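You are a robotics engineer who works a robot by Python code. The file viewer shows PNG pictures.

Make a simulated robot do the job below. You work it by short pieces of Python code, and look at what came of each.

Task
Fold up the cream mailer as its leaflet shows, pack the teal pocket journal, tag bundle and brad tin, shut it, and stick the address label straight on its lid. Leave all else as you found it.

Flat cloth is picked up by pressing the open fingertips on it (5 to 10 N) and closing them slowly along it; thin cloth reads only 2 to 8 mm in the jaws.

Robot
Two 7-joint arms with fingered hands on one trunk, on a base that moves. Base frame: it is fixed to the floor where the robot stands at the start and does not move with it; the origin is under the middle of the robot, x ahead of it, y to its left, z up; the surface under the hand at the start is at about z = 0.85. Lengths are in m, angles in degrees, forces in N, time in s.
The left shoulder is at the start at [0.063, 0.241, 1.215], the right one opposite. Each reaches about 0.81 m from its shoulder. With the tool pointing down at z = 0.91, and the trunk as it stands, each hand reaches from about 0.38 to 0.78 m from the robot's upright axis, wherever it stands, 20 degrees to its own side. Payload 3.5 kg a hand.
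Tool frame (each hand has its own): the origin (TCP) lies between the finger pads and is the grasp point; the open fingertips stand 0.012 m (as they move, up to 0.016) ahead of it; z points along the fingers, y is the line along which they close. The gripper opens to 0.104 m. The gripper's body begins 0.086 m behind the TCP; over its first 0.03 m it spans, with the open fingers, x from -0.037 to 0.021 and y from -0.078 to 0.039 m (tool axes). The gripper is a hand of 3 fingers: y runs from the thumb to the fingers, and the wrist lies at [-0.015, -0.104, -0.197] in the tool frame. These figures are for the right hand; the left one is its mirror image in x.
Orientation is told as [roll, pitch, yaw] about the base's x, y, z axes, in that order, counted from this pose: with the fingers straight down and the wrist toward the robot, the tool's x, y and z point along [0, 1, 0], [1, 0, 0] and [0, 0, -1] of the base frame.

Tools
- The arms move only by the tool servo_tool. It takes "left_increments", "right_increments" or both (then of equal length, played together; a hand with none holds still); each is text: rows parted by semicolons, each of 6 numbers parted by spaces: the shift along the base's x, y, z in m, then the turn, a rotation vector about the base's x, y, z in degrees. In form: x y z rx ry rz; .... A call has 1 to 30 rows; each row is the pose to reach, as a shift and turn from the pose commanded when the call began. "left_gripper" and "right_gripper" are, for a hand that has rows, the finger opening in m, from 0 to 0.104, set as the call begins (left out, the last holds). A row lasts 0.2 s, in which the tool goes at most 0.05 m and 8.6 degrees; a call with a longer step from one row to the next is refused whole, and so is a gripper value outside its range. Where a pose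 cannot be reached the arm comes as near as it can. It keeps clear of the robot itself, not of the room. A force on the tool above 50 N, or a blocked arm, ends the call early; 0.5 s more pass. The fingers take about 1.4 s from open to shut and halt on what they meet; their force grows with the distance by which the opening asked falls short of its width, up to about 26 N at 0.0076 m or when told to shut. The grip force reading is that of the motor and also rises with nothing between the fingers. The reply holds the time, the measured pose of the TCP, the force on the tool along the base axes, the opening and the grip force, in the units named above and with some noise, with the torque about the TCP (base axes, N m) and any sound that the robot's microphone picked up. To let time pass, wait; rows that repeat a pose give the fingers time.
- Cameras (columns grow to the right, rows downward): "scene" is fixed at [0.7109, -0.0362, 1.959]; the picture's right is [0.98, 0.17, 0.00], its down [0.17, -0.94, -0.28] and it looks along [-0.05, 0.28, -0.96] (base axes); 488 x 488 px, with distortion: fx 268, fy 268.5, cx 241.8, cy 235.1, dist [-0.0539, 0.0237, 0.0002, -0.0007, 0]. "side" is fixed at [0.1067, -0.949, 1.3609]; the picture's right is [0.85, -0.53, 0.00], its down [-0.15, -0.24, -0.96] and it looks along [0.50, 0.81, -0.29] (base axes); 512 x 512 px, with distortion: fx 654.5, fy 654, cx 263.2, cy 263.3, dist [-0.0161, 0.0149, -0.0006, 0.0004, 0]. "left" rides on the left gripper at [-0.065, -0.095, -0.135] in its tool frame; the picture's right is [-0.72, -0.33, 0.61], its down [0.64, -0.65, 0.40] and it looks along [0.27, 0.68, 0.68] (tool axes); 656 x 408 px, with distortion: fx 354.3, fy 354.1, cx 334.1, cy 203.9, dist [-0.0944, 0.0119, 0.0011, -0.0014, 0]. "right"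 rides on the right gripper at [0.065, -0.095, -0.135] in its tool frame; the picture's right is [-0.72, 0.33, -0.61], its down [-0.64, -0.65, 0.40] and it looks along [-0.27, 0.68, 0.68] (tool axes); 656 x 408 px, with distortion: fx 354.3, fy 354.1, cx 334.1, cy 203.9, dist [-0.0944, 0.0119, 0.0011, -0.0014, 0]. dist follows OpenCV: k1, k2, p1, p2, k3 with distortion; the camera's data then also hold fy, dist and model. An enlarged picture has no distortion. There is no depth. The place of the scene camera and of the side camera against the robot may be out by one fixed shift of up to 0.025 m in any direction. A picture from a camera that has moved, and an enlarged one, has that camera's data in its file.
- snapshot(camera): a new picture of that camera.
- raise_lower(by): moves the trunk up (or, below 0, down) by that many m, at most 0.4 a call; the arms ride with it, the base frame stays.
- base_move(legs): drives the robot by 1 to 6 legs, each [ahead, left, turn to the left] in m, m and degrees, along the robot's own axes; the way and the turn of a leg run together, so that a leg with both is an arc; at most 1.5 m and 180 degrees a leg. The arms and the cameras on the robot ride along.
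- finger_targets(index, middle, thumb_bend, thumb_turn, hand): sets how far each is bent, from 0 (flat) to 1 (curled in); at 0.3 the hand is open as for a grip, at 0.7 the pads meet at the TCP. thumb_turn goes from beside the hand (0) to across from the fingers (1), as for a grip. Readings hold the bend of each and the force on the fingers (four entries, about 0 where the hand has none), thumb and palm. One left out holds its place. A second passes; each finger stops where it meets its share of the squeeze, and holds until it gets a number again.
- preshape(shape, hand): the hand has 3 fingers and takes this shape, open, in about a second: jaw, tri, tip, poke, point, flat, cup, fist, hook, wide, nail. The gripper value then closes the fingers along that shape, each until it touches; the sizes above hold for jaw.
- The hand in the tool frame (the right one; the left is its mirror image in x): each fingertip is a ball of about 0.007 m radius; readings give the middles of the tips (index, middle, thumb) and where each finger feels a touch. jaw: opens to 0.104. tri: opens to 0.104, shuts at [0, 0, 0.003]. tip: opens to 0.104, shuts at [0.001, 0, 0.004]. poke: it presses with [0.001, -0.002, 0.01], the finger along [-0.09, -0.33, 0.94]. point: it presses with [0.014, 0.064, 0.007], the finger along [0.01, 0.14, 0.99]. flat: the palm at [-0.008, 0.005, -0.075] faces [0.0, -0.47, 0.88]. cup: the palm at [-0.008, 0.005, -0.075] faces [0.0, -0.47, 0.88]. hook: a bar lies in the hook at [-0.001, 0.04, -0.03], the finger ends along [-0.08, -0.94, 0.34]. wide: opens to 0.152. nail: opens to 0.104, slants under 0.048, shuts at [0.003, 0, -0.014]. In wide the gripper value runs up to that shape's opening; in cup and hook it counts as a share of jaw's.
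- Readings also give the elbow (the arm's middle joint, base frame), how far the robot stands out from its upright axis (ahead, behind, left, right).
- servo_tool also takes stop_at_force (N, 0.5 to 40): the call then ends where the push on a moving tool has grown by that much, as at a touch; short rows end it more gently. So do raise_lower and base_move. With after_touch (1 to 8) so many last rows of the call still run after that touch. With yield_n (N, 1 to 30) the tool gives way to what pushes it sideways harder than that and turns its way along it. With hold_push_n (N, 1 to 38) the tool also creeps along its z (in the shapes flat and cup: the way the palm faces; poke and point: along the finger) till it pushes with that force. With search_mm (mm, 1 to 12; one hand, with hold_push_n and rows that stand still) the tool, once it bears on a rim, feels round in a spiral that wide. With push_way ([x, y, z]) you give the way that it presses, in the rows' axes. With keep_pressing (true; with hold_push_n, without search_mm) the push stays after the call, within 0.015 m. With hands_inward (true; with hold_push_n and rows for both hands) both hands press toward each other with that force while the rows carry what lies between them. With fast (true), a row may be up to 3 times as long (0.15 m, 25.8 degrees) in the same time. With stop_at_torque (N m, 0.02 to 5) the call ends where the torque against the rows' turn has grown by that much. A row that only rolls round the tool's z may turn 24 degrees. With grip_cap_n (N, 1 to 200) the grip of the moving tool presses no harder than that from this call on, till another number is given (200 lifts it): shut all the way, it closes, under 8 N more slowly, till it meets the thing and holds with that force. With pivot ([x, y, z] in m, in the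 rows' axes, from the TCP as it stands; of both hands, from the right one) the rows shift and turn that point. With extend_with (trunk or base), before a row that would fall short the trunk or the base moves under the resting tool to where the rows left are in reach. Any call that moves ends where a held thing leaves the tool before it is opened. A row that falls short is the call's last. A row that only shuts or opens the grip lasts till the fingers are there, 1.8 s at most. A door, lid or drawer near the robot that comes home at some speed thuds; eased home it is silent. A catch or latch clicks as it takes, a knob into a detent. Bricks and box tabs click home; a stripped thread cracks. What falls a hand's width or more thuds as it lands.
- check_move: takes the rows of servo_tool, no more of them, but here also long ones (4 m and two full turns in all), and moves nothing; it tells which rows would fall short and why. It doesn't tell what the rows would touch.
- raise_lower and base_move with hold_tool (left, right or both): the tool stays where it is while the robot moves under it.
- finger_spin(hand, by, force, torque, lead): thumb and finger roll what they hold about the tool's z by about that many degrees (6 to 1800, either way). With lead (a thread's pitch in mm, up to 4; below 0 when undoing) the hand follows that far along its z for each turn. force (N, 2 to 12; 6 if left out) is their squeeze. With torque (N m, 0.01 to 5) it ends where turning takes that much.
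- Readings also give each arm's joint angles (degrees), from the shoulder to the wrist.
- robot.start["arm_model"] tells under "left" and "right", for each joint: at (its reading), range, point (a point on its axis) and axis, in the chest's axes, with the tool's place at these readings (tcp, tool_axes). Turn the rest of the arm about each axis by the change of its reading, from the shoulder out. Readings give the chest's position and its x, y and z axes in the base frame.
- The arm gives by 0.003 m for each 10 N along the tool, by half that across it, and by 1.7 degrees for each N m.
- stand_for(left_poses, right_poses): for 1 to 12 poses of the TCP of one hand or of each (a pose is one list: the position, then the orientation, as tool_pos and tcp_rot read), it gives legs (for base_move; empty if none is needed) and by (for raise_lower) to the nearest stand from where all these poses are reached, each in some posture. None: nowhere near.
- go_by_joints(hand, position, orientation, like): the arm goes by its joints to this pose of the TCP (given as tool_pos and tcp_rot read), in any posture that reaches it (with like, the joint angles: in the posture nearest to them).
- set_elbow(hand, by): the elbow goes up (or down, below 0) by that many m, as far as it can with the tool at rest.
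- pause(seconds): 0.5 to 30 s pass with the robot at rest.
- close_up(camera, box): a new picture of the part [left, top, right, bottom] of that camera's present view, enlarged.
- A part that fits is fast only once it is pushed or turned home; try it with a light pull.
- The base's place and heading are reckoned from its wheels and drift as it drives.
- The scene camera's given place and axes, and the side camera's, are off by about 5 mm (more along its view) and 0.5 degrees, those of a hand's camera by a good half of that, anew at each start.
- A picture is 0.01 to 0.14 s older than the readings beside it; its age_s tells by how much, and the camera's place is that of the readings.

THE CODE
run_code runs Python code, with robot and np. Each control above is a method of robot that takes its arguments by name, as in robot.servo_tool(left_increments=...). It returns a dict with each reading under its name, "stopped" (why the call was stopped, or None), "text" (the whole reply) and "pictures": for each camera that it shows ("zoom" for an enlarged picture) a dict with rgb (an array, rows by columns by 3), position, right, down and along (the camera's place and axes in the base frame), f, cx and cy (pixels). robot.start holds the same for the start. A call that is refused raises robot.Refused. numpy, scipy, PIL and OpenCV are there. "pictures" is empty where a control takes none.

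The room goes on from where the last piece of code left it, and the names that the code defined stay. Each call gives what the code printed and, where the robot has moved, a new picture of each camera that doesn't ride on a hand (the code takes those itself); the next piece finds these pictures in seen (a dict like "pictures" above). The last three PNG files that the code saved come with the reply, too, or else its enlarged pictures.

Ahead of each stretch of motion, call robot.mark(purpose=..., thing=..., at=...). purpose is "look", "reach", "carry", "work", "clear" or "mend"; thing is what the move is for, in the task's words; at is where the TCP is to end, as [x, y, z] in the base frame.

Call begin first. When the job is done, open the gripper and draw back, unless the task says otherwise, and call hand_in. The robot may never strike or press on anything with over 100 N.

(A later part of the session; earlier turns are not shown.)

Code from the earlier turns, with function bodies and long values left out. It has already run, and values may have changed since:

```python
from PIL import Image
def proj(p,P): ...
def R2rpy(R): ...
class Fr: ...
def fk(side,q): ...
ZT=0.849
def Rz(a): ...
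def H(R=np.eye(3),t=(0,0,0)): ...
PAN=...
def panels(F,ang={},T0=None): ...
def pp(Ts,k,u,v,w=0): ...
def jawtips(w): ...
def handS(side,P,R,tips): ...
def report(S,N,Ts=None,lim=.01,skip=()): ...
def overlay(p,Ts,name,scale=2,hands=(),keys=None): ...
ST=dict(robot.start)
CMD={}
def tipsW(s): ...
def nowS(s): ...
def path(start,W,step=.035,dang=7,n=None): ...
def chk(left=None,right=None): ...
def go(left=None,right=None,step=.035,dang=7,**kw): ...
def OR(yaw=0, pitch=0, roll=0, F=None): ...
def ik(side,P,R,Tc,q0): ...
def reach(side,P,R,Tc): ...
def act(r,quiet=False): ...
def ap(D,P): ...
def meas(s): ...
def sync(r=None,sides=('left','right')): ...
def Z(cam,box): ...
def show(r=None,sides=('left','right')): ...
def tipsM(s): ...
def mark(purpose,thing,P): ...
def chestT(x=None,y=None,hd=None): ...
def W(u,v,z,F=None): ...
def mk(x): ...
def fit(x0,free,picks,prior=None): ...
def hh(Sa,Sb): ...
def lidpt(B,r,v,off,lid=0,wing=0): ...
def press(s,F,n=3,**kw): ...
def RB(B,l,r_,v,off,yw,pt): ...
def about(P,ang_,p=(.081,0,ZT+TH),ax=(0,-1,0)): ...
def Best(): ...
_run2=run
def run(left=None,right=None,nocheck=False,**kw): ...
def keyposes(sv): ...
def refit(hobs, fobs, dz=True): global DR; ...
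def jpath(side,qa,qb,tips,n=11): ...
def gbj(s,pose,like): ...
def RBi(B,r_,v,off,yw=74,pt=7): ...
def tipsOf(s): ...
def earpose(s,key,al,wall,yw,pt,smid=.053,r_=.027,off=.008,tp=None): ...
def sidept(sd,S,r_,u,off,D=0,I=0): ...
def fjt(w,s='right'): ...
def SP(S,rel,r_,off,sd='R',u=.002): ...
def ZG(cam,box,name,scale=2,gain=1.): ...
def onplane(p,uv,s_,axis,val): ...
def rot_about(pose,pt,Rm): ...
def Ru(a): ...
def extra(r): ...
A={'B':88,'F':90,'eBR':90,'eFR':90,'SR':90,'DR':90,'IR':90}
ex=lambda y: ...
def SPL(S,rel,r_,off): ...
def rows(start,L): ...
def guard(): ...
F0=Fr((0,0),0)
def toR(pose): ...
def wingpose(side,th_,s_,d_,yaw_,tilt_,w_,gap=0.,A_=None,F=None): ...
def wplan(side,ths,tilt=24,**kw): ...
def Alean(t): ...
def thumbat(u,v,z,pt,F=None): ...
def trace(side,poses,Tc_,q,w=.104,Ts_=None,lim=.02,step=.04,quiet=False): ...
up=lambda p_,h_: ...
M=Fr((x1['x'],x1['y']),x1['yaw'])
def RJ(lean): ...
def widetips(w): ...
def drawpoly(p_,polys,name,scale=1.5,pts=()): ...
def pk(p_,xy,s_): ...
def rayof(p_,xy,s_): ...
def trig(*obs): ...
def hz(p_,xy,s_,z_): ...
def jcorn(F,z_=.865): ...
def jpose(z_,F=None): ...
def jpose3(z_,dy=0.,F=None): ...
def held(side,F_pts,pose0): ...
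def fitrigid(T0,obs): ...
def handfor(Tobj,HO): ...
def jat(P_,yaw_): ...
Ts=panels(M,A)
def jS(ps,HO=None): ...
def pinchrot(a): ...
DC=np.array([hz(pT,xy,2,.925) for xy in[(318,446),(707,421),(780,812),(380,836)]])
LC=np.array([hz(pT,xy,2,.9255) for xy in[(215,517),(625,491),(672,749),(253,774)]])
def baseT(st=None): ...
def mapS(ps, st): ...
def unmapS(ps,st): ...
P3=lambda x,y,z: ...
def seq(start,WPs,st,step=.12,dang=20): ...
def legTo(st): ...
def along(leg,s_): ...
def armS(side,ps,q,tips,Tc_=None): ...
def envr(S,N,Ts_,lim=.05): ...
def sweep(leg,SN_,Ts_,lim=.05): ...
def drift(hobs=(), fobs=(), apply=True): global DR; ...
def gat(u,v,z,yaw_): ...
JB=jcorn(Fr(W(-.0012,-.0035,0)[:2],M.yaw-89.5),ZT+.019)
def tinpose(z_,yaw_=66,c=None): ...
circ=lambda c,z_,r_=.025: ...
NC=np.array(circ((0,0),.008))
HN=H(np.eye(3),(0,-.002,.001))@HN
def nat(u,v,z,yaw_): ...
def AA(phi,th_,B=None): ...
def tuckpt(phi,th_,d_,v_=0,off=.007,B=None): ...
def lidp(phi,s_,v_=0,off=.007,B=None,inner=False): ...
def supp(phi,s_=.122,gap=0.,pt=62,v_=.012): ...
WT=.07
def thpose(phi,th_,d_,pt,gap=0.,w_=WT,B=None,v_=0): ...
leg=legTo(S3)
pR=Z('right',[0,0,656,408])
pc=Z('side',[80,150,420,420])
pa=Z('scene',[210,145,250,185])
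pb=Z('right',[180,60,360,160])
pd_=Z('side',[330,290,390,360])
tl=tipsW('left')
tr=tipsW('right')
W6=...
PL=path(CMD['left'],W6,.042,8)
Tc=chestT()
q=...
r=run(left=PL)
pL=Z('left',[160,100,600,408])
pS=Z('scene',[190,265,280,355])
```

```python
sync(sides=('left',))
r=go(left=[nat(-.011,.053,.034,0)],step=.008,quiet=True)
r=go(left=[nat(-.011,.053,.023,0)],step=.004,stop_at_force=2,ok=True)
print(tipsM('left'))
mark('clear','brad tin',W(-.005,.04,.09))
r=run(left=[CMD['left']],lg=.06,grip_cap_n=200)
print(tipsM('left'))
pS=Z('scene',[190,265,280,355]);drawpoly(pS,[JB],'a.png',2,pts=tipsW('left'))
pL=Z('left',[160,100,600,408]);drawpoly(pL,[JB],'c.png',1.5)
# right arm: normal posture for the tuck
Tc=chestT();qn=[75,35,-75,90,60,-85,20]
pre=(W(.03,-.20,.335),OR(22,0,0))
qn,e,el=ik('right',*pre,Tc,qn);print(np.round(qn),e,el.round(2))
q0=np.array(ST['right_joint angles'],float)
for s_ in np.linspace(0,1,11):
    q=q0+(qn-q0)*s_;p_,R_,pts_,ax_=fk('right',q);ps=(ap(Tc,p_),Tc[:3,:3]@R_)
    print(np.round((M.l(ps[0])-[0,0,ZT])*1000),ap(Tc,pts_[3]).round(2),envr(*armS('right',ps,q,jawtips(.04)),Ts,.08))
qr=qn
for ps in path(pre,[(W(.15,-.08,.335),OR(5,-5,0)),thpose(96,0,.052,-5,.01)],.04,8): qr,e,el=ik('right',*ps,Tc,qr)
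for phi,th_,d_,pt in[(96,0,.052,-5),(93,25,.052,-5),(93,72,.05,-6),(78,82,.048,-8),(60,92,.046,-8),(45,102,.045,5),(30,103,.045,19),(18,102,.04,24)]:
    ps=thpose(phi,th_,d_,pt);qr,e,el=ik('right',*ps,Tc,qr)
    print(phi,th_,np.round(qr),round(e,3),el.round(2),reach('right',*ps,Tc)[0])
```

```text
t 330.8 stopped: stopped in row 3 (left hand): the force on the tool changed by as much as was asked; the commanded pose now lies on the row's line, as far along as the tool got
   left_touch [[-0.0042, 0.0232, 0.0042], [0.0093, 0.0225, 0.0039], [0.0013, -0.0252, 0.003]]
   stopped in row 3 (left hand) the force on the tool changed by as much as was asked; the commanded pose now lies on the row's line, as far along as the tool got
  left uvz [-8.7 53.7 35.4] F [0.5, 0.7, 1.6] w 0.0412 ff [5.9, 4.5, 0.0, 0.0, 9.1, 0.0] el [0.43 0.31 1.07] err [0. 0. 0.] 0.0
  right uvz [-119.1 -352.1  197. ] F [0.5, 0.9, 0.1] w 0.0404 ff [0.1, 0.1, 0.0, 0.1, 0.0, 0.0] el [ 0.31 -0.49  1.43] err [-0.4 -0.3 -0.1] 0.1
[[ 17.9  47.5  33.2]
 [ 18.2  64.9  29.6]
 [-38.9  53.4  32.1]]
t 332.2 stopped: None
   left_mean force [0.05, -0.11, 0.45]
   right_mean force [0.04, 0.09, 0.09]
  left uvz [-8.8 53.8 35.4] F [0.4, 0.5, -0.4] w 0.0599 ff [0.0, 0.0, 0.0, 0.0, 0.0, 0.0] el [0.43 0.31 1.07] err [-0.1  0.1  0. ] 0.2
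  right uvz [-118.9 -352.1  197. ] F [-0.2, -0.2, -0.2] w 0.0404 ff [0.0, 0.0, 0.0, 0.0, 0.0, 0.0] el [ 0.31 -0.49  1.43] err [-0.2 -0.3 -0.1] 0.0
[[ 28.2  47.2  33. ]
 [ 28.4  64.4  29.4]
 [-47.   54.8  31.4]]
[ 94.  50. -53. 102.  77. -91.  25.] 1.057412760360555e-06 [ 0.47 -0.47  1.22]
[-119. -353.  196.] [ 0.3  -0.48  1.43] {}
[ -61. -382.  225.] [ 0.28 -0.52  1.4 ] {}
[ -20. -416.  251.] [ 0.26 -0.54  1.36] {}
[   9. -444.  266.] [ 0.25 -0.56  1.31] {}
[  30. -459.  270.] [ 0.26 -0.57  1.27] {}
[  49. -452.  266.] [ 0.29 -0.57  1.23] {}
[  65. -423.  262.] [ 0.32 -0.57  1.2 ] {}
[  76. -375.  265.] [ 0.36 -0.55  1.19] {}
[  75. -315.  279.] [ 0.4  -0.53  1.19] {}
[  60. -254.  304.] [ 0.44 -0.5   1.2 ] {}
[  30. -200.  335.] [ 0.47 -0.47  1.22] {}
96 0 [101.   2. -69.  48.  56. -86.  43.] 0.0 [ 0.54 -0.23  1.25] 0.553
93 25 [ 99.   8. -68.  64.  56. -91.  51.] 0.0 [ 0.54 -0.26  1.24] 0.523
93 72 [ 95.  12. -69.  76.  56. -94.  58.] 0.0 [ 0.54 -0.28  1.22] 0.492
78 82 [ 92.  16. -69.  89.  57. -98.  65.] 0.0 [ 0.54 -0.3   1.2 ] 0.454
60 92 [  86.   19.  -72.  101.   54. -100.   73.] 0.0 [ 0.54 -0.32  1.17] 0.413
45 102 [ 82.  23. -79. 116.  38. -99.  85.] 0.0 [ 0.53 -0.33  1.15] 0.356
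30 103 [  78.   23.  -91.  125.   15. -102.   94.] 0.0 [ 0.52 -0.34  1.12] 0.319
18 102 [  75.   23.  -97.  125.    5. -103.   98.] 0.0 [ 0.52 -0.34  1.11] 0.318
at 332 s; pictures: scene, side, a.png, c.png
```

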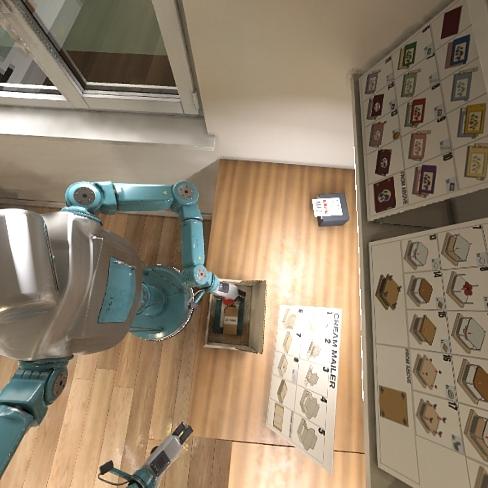

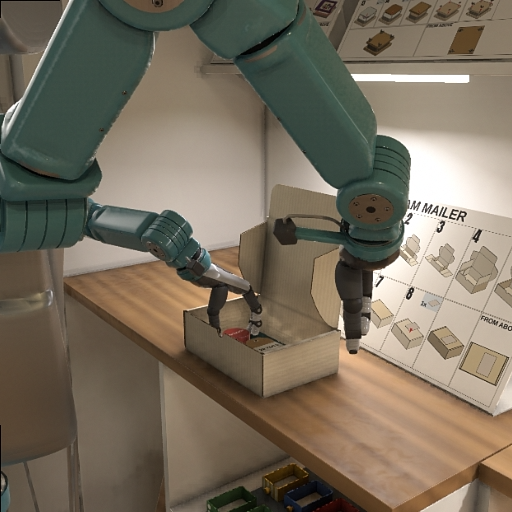

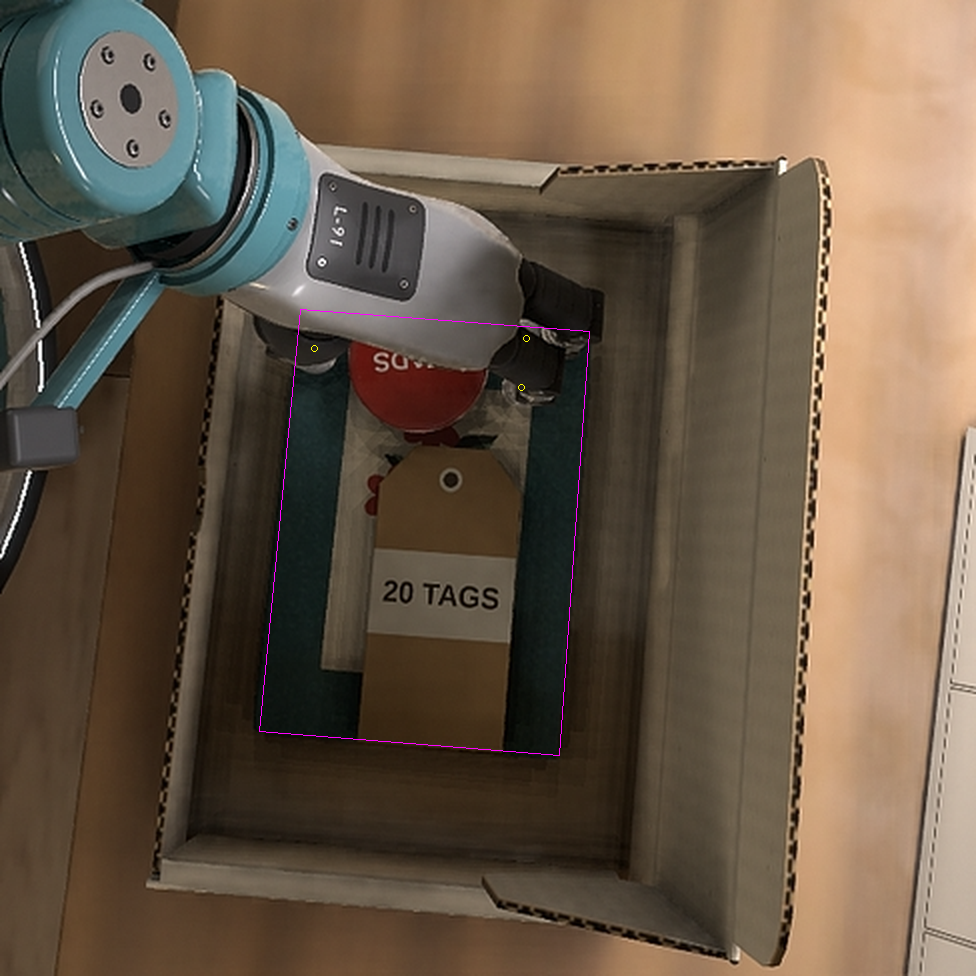

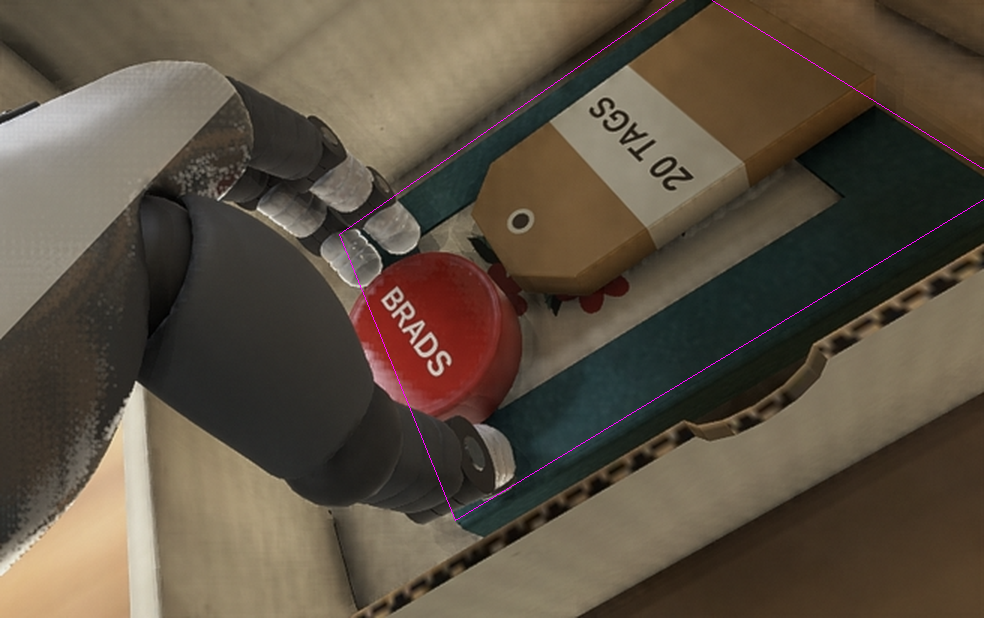

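```python
t0=thpose(96.4,0,.052,-6,.013)
mark('reach','tuck of the mailer lid',t0[0])
gbj('right',pre,[float(a) for a in np.round(qn,1)])
sync()
print(ST['right_joint angles'],ST['right_elbow'])
sp=supp(96.4,gap=.002)
WL=[(W(-.005,.052,.07),OR(0,3,-7)),(W(.003,.035,.112),OR(-2,22,-2)),supp(96.4,gap=.022,pt=56),sp]
WR=[(W(.12,-.11,.335),OR(10,-4,0)),(t0[0]+[.003,-.012,.03],t0[1]),t0]
n=max(len(path(CMD['left'],WL,.03,8)),len(path(CMD['right'],WR,.035,8)))
PL=path(CMD['left'],WL,.03,8,n);PR=path(CMD['right'],WR,.035,8,n)
for i,(a,b) in enumerate(zip(PL,PR)):
    print(i,np.round((M.l(a[0])-[0,0,ZT])*1000),report(*handS('left',*a,jawtips(.06 if i<4 else min(.104,.06+.015*(i-3)))),Ts,.015),np.round((M.l(b[0])-[0,0,ZT])*1000),report(*handS('right',*b,jawtips(WT)),Ts,.03))
print(chk(left=PL,right=PR))
```

```text
t 336.1 stopped: None
  left uvz [-8.7 53.7 35.4] F [-0.4, 0.7, -0.1] w 0.06 ff [0.0, 0.0, 0.0, 0.1, 0.0, 0.0] el [0.43 0.32 1.08] err [0. 0. 0.] 0.2
  right uvz [  29.8 -200.6  336. ] F [0.1, -0.2, 0.6] w 0.0404 ff [0.0, 0.0, 0.0, 0.1, 0.0, 0.1] el [ 0.48 -0.47  1.22] err [-0.1 -0.6  1. ] 0.3
[92.2, 49.4, -50.5, 101.4, 76.5, -92.9, 25.1]
[92.2, 49.4, -50.5, 101.4, 76.5, -92.9, 25.1] [0.4778, -0.4728, 1.2159]
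0 [-6. 52. 65.] {'F': ('thumb', 15), 'wL': ('palm', 13)} [  54. -181.  336.] {}
1 [-2. 48. 87.] {} [  77. -160.  336.] {}
2 [  0.  40. 103.] {} [  98. -138.  335.] {}
3 [  4.  33. 116.] {} [ 117. -114.  335.] {}
4 [  8.  27. 129.] {} [135. -88. 333.] {}
5 [ 13.  22. 141.] {} [151. -62. 328.] {'tuck': ('thumb', 25)}
6 [ 20.  17. 150.] {} [165. -36. 320.] {'tuck': ('thumb', 20)}
7 [ 31.  15. 154.] {} [174. -11. 305.] {'tuck': ('thumb', 14)}
8 [ 57.  14. 148.] {'lid': ('middle', 2)} [172.  -0. 277.] {'tuck': ('thumb', 1)}
every row is in reach
left fingertips at the last pose, as now bent (base frame): [[0.733, -0.027, 1.03], [0.734, -0.01, 1.03], [0.697, -0.018, 0.964]]
right fingertips at the last pose, as now bent (base frame): [[0.855, -0.015, 1.119], [0.856, -0.032, 1.119], [0.801, -0.026, 1.126]]
at 336 s; pictures: scene, side
```

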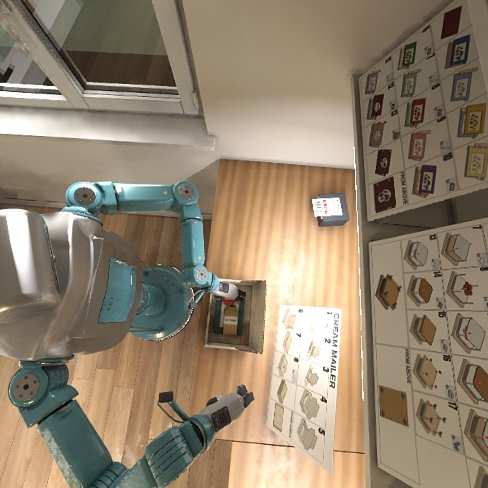

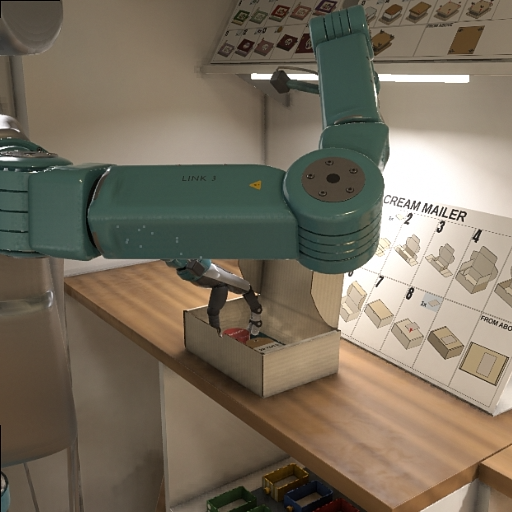

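```python
import inspect
def uvz(P): 
    q=M.l(P); return (np.array([q[0],q[1],P[2]-ZT])*1000).round(1)
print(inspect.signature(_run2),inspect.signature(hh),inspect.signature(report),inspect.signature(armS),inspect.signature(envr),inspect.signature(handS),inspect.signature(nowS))
def rpyM(R):
    return R2rpy(Rz(-M.yaw)@R) if False else R2rpy(R)
for a,b in zip(PL,PR): print(uvz(a[0]),np.round(R2rpy(a[1]),1),'|',uvz(b[0]),np.round(R2rpy(b[1]),1))
show()
Ts=panels(M,A)
p=Z('scene',[170,240,300,370]);overlay(p,Ts,'a.png',1.5)
p=Z('side',[130,170,390,430]);overlay(p,Ts,'b.png',1.5)
p=robot.snapshot(camera='left')
print(p.keys())
```

```text
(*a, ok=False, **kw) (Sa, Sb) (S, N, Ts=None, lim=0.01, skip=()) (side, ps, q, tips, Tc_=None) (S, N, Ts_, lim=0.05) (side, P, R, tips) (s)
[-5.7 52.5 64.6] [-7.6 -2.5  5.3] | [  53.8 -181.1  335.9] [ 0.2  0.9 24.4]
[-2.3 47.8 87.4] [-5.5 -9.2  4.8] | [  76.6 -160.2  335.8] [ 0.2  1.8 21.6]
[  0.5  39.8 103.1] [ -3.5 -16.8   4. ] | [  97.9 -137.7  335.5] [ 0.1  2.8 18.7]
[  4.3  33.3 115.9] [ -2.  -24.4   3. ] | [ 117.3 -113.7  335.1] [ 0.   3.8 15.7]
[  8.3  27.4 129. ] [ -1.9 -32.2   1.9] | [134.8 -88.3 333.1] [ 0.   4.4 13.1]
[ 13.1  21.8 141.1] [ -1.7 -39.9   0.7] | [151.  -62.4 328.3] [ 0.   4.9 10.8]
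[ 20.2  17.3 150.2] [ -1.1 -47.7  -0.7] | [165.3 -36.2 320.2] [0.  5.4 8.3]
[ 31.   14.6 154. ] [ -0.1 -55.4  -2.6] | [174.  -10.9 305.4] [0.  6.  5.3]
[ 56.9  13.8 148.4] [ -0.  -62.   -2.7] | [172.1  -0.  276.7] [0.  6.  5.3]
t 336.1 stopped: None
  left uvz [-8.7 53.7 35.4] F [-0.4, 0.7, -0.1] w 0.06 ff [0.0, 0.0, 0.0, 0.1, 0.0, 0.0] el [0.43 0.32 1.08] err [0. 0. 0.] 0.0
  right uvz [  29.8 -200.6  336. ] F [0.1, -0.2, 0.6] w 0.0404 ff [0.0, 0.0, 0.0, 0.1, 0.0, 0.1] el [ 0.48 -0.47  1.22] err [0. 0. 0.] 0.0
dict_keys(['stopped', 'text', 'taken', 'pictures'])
at 336 s; pictures: a.png, b.png
```

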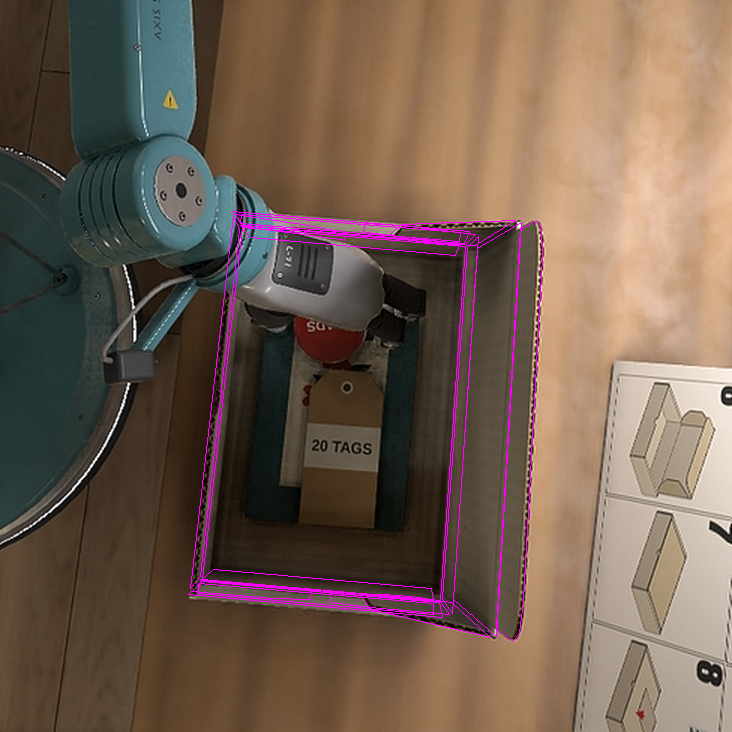

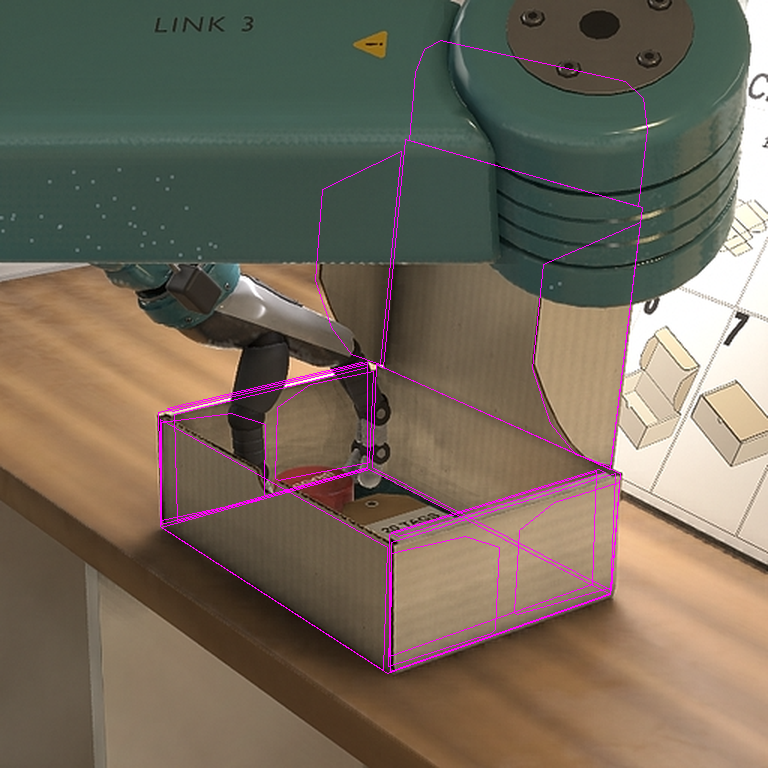

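```python
p=Z('scene',[265,295,345,375]);Image.fromarray(np.rot90(np.asarray(p['rgb']).astype(np.uint8))).resize((900,900),Image.LANCZOS).save('a.png')
p=Z('scene',[265,350,345,430]);Image.fromarray(np.rot90(np.asarray(p['rgb']).astype(np.uint8))).resize((900,900),Image.LANCZOS).save('b.png')
p=Z('side',[330,220,512,402]);Image.fromarray(np.asarray(p['rgb']).astype(np.uint8)).resize((900,900),Image.LANCZOS).save('c.png')
```

```text
at 336 s; pictures: a.png, b.png, c.png
```

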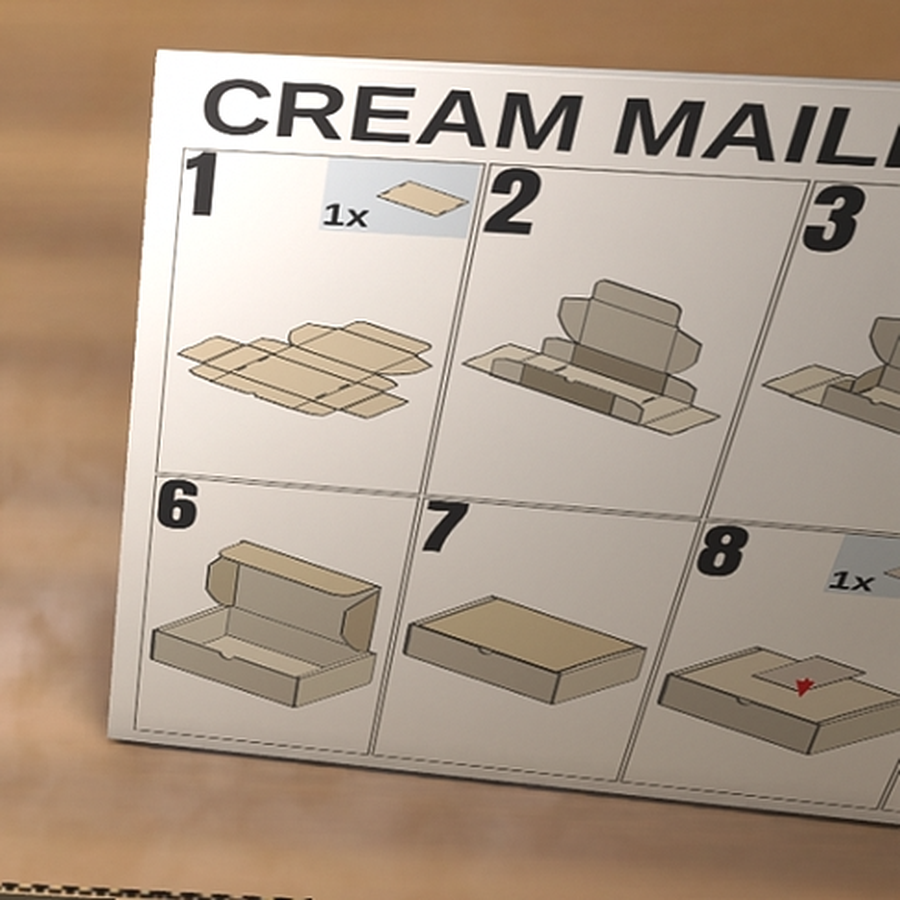

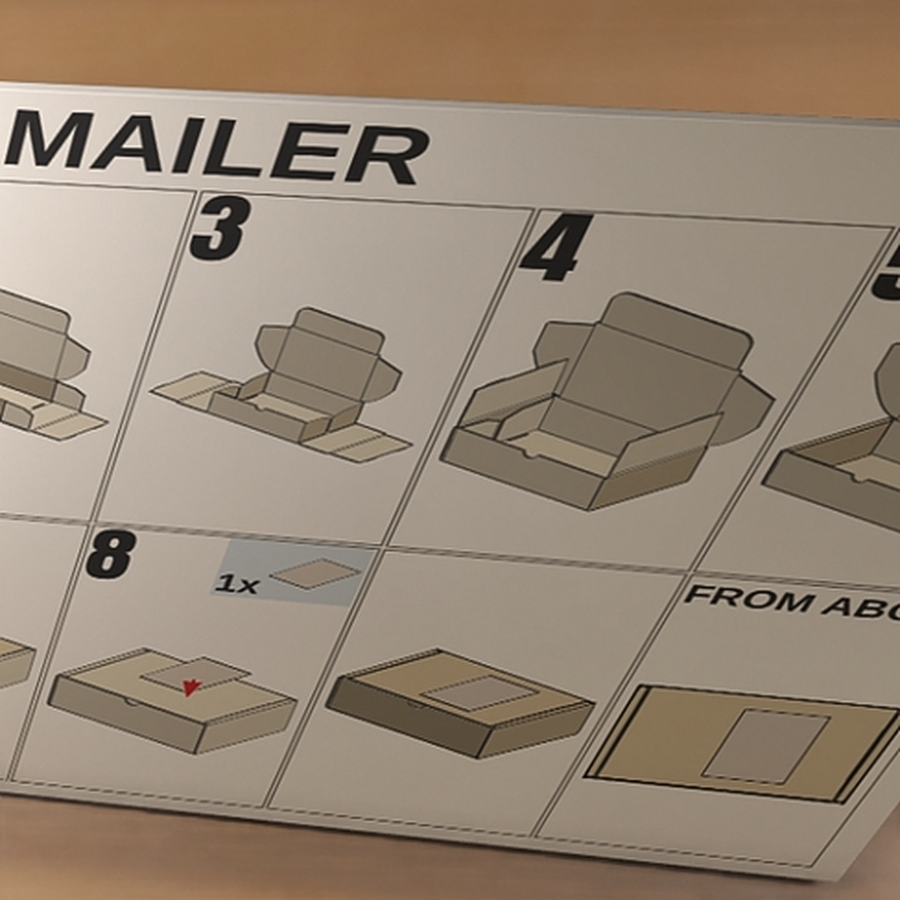

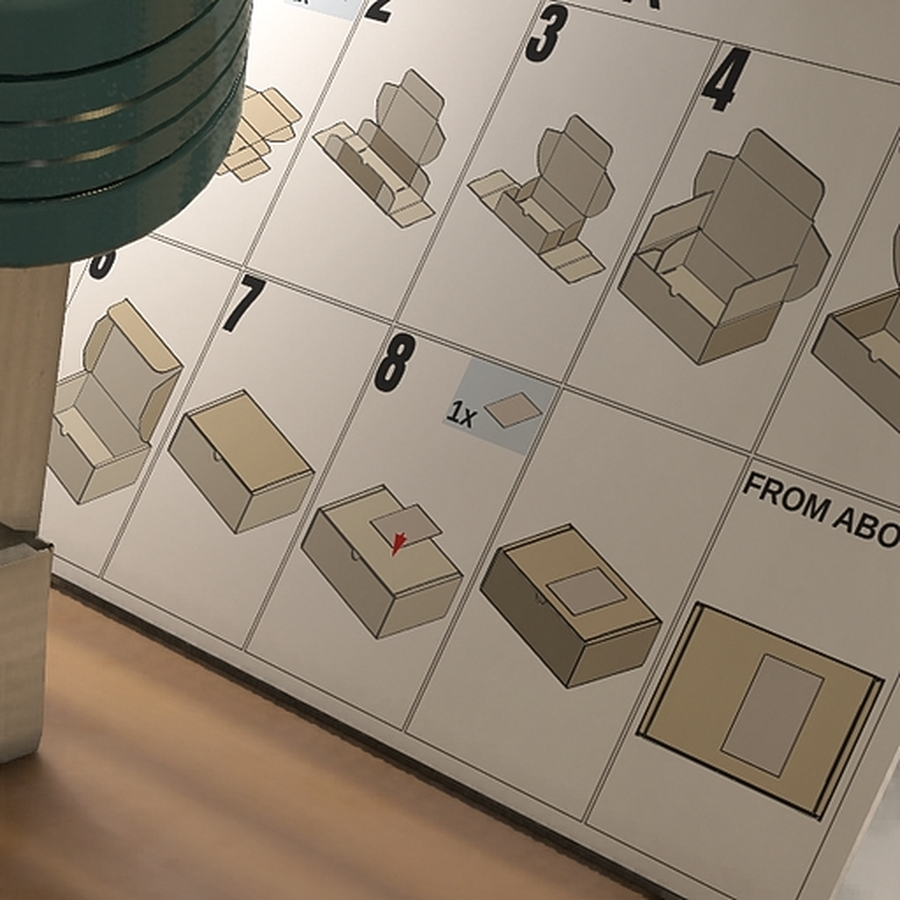

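```python
Ts=panels(M,A)
print(jawtips(WT))
for ps in PR[-3:]:
    S,N=handS('right',ps[0],ps[1],jawtips(WT)); print(uvz(ps[0]),report(S,N,Ts,lim=.015))
S,N=handS('right',*PR[-1],jawtips(WT))
for s_,n_ in zip(S,N): print(n_,uvz(s_[:3]),round(s_[3]*1000,1))
print(uvz(tuckpt(96.4,0,.067,0,0)),uvz(tuckpt(96.4,0,.0,0,0)))
```

```text
[[ 0.006   0.0413  0.004 ]
 [-0.011   0.042   0.004 ]
 [ 0.     -0.0423  0.003 ]]
[165.3 -36.2 320.2] {}
[174.  -10.9 305.4] {'tuck': ('thumb', 14)}
[172.1  -0.  276.7] {'tuck': ('thumb', 1)}
index [203.6  10.  346.8] 10.0
index [210.2   9.3 334.9] 9.7
index [216.9   8.7 323. ] 9.3
index [223.6   8.  311.1] 9.0
index [223.    7.6 302.4] 8.7
index [222.5   7.2 293.8] 8.3
index [221.9   6.8 285.1] 8.0
index [218.8   6.5 279.6] 7.7
index [215.8   6.3 274. ] 7.3
index [212.7   6.  268.4] 7.0
middle [211.1 -14.  352. ] 10.0
middle [218.1 -13.5 338. ] 9.7
middle [225.1 -13.  324. ] 9.3
middle [232.1 -12.5 310. ] 9.0
middle [230.  -12.2 300.8] 8.7
middle [228.  -11.9 291.7] 8.3
middle [226.  -11.6 282.6] 8.0
middle [221.8 -11.4 277.9] 7.7
middle [217.6 -11.2 273.1] 7.3
middle [213.4 -11.  268.4] 7.0
thumb [147.2   4.  374.9] 19.0
thumb [140.8   3.5 362.4] 17.7
thumb [134.4   2.9 349.9] 16.3
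thumb [128.    2.4 337.5] 15.0
thumb [126.1   1.9 325.2] 13.3
thumb [124.3   1.4 312.9] 11.7
thumb [122.5   0.9 300.6] 10.0
thumb [124.9   0.6 293.1] 9.3
thumb [127.3   0.3 285.6] 8.7
thumb [129.6  -0.  278.2] 8.0
palm [203.1 -18.  361.9] 15.0
palm [192.3 -18.  367.8] 16.3
palm [181.6 -18.  373.6] 17.7
palm [170.8 -18.  379.4] 19.0
palm [161.4 -19.  385.8] 20.0
palm [152.  -20.  392.1] 21.0
palm [142.6 -21.  398.5] 22.0
palm [203.1   4.  361.9] 15.0
palm [192.3   4.  367.8] 16.3
palm [181.6   4.  373.6] 17.7
palm [170.8   4.  379.4] 19.0
palm [161.4   3.  385.8] 20.0
palm [152.    2.  392.1] 21.0
palm [142.6   1.  398.5] 22.0
wrist [128.6 -15.  418. ] 37.0
wrist [115.5 -15.  439.9] 43.3
wrist [102.3 -15.  461.7] 49.7
wrist [ 89.2 -15.  483.5] 56.0
cam [ 84.6  68.  429.7] 24.0
cam [107.1  40.  424.3] 10.0
[110.9   0.  295.4] [103.5   0.  228.8]
at 336 s; pictures: none, as the robot has not moved
```

```python
du=M.w(1,0)-M.w(0,0) if len(np.atleast_1d(M.w(0,0)))==3 else None
eu=W(1,0,0)-W(0,0,0);ev=W(0,1,0)-W(0,0,0)
PR[-1]=(PR[-1][0]+eu*.004,PR[-1][1]);PR[-2]=(PR[-2][0]+eu*.003,PR[-2][1])
r=run(left=PL[:4],right=PR[:4],rg=WT)
r=run(left=PL[4:],right=PR[4:],lg=.104)
Ts=panels(M,A)
p=Z('scene',[170,240,300,370]);overlay(p,Ts,'a.png',1.5)
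p=Z('side',[130,150,390,410]);overlay(p,Ts,'b.png',1.5)
pl=robot.snapshot(camera='left')['pictures']['left'];Image.fromarray(np.asarray(pl['rgb']).astype(np.uint8)).save('c.png')
```

```text
Traceback (most recent call last):
  File "code171", line 1, in <module>
    du=M.w(1,0)-M.w(0,0) if len(np.atleast_1d(M.w(0,0)))==3 else None
                                              ~~~^^^^^
TypeError: Fr.w() takes 2 positional arguments but 3 were given
at 336 s; pictures: none, as the robot has not moved
```

```python
eu=W(1,0,0)-W(0,0,0);ev=W(0,1,0)-W(0,0,0)
PR[-1]=(PR[-1][0]+eu*.004,PR[-1][1]);PR[-2]=(PR[-2][0]+eu*.003,PR[-2][1])
r=run(left=PL[:4],right=PR[:4],rg=WT)
r=run(left=PL[4:],right=PR[4:],lg=.104)
Ts=panels(M,A)
p=Z('scene',[170,240,300,370]);overlay(p,Ts,'a.png',1.5)
p=Z('side',[130,150,390,410]);overlay(p,Ts,'b.png',1.5)
pl=robot.snapshot(camera='left')['pictures']['left'];Image.fromarray(np.asarray(pl['rgb']).astype(np.uint8)).save('c.png')
```

```text
t 337.5 stopped: None
  left uvz [  2.3  33.2 116.8] F [-0.4, 0.0, 0.5] w 0.0601 ff [0.1, 0.0, 0.0, 0.1, 0.0, 0.1] el [0.46 0.29 1.1 ] err [-1.9 -0.3  0.9] 0.3
  right uvz [ 114.8 -113.6  334.6] F [0.4, 0.4, 0.5] w 0.0701 ff [0.1, 0.0, 0.0, 0.0, 0.1, 0.0] el [ 0.53 -0.35  1.25] err [-2.5 -0.2 -0.5] 0.3
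t 339.2 stopped: None
  left uvz [ 56.5  14.4 148.3] F [0.6, 0.6, -0.1] w 0.0979 ff [0.0, 0.0, 0.0, 0.0, 0.1, 0.0] el [0.45 0.27 1.09] err [-0.4  0.6 -0.1] 0.5
  right uvz [174.8   0.5 274.7] F [-0.4, 0.2, 0.1] w 0.0701 ff [0.0, 0.0, 0.0, 0.0, 0.0, 0.0] el [ 0.53 -0.21  1.27] err [-1.3  0.4 -2. ] 0.3
at 339 s; pictures: scene, side, a.png, b.png, c.png
```

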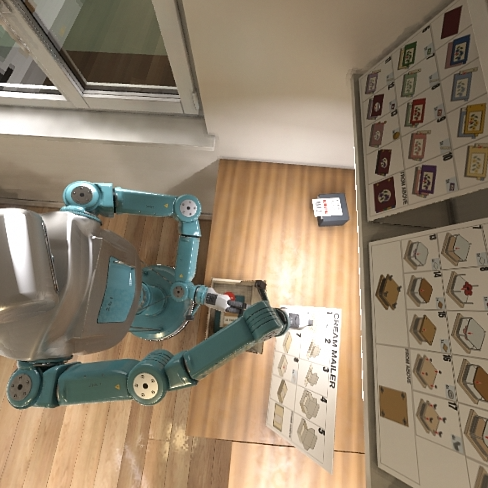

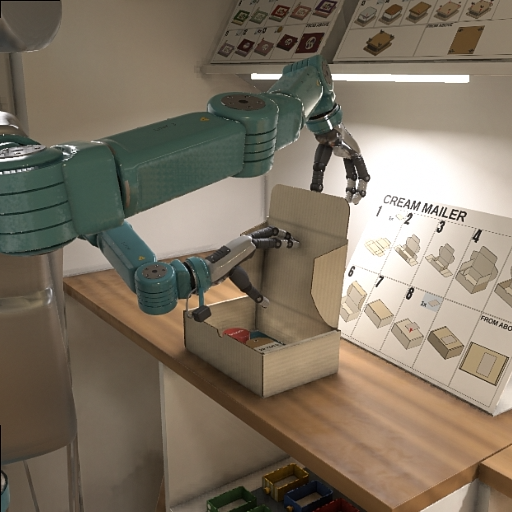

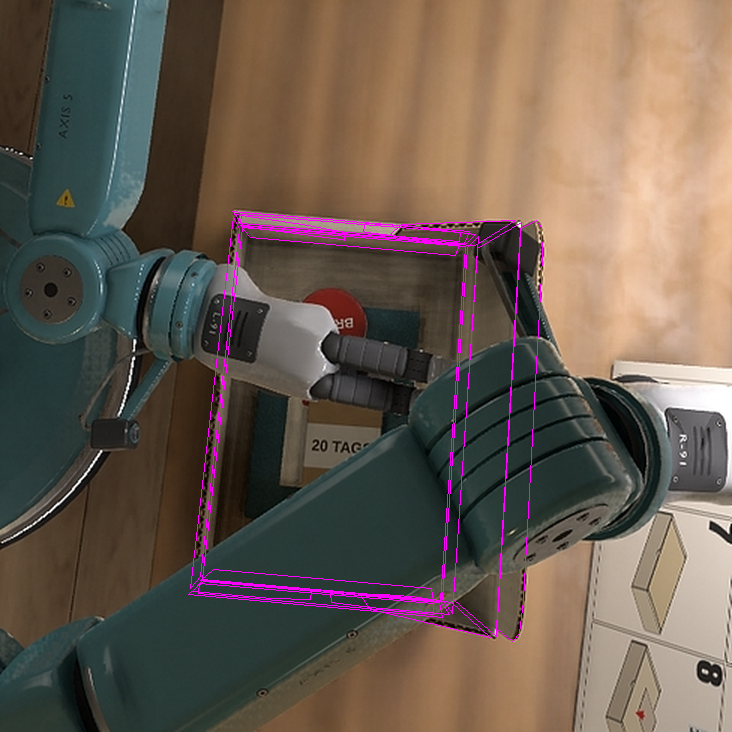

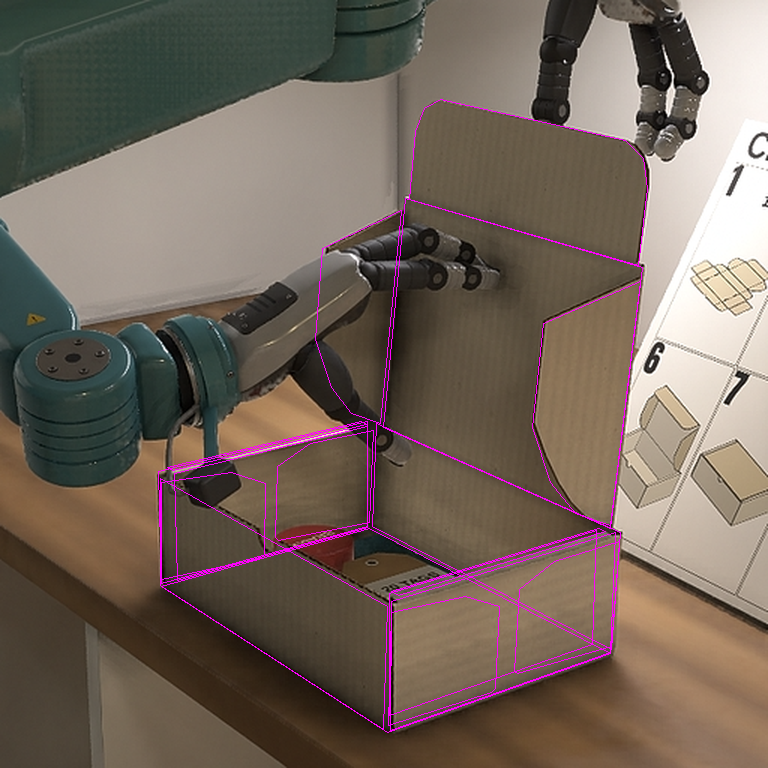

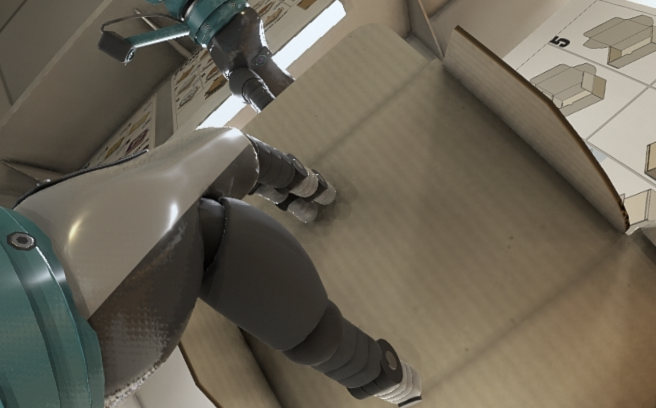

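```python
wps=[thpose(96,0,.052,-5),thpose(94,25,.052,-5),thpose(94,50,.052,-5),thpose(94,72,.05,-6)]
PRf=path(CMD['right'],wps,step=.012,dang=4)
print(len(PRf))
for q in PRf: print(uvz(q[0]))
mark('work','mailer tuck flap',PRf[-1][0])
r=run(right=PRf);print(extra(r))
Ts=panels(M,AA(94,72))
p=Z('scene',[170,240,300,370]);overlay(p,Ts,'a.png',1.5)
p=Z('side',[130,150,390,410]);overlay(p,Ts,'b.png',1.5)
pl=robot.snapshot(camera='left')['pictures']['left'];Image.fromarray(np.asarray(pl['rgb']).astype(np.uint8)).save('c.png')
```

```text
8
[164.7  -0.  278.4]
[153.2  -0.  279.5]
[141.7   0.  280.2]
[130.2  -0.  280.6]
[119.    0.  278.6]
[109.   0. 273.]
[100.7  -0.  265.1]
[ 95.   -0.  255.2]
t 341.2 stopped: None
   left_touch [[-0.0103, 0.0623, 0.0083], [0.0095, 0.0633, 0.0074], None]
   right_touch [None, None, [0.0049, -0.0477, 0.011]]
  left uvz [ 53.1  12.3 148.3] F [-6.9, -1.8, -3.5] w 0.0959 ff [2.0, 5.0, 0.0, 0.1, 0.0, 0.1] el [0.46 0.27 1.09] err [-3.6 -1.8 -0.1] 1.0
  right uvz [ 96.2  -0.1 256.4] F [5.3, 1.8, 3.4] w 0.0711 ff [0.0, 0.0, 0.0, 0.1, 6.0, 0.0] el [ 0.54 -0.29  1.24] err [1.2 0.1 1.2] 0.4
[]
at 342 s; pictures: scene, side, a.png, b.png, c.png
```

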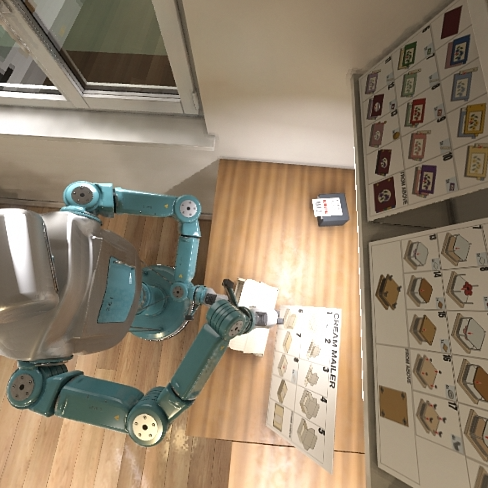

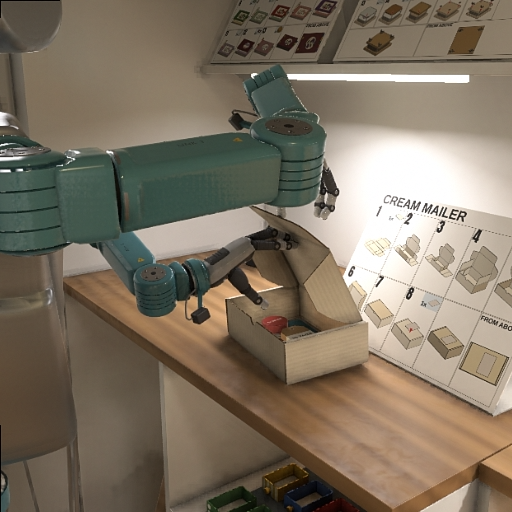

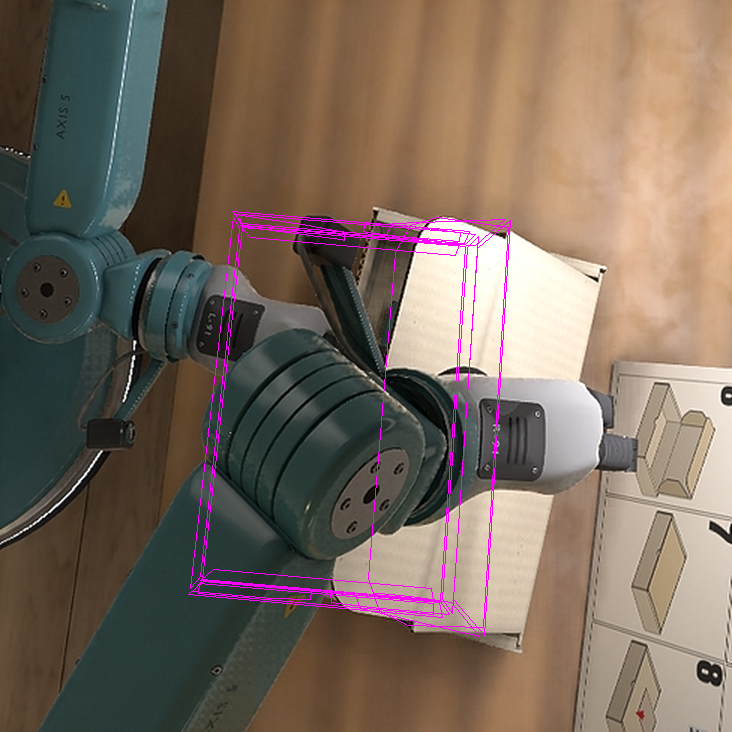

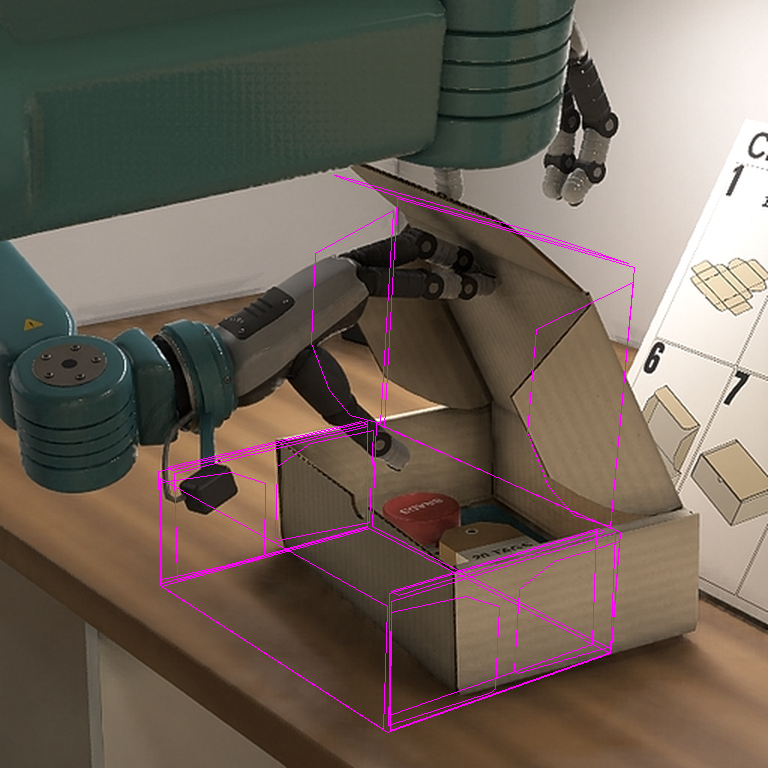

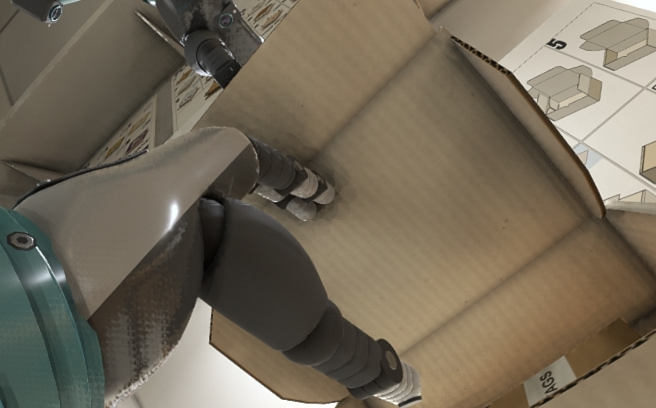

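```python
for k,v in PAN.items(): print(k,v)
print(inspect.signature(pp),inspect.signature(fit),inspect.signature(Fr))
pS=Z('scene',[205,255,300,365]);pD=Z('side',[200,185,400,385])
for p_,n_ in((pS,'a.png'),(pD,'b.png')):
    im=Image.fromarray(np.asarray(p_['rgb']).astype(np.uint8));print(im.size);im.resize((im.width*2,im.height*2),Image.LANCZOS).save(n_)
```

```text
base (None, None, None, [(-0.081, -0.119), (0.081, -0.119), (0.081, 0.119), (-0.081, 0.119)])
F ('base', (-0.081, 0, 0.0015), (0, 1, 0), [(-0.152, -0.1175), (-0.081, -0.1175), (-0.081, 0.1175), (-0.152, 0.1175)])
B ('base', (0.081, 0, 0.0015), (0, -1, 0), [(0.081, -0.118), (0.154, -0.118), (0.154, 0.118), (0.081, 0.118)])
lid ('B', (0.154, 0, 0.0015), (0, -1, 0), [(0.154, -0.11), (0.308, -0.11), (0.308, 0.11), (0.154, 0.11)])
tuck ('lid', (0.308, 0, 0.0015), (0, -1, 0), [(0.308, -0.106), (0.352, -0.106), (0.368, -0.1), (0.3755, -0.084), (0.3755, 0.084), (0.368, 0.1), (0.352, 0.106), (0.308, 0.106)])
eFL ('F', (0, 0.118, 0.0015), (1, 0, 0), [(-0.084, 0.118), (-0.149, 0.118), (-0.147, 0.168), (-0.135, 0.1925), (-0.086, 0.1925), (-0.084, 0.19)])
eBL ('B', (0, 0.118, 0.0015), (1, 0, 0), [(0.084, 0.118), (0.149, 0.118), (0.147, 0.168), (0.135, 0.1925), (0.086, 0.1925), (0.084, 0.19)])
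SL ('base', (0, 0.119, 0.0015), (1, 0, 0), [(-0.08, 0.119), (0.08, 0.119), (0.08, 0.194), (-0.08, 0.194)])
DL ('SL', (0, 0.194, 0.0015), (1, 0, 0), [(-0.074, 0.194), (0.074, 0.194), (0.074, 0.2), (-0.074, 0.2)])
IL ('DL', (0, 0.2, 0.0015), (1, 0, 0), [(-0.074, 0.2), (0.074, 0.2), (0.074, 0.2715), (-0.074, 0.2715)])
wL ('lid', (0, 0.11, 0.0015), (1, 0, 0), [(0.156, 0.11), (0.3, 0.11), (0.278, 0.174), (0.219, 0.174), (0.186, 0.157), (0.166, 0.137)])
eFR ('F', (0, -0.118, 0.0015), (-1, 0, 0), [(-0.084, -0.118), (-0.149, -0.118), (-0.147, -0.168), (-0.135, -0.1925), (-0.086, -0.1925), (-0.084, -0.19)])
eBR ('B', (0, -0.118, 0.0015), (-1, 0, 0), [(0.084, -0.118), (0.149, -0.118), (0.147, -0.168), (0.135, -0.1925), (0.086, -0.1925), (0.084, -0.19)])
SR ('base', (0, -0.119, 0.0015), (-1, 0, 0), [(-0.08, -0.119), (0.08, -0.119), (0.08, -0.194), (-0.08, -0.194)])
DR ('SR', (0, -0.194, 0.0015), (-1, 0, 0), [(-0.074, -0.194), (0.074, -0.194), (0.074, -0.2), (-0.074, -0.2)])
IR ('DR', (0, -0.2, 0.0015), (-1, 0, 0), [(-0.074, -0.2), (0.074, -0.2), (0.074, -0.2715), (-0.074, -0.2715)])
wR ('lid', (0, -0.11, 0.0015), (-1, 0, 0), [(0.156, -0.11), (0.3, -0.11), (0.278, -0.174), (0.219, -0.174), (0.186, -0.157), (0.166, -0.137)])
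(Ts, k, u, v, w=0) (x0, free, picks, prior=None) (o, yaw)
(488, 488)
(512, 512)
at 342 s; pictures: a.png, b.png
```

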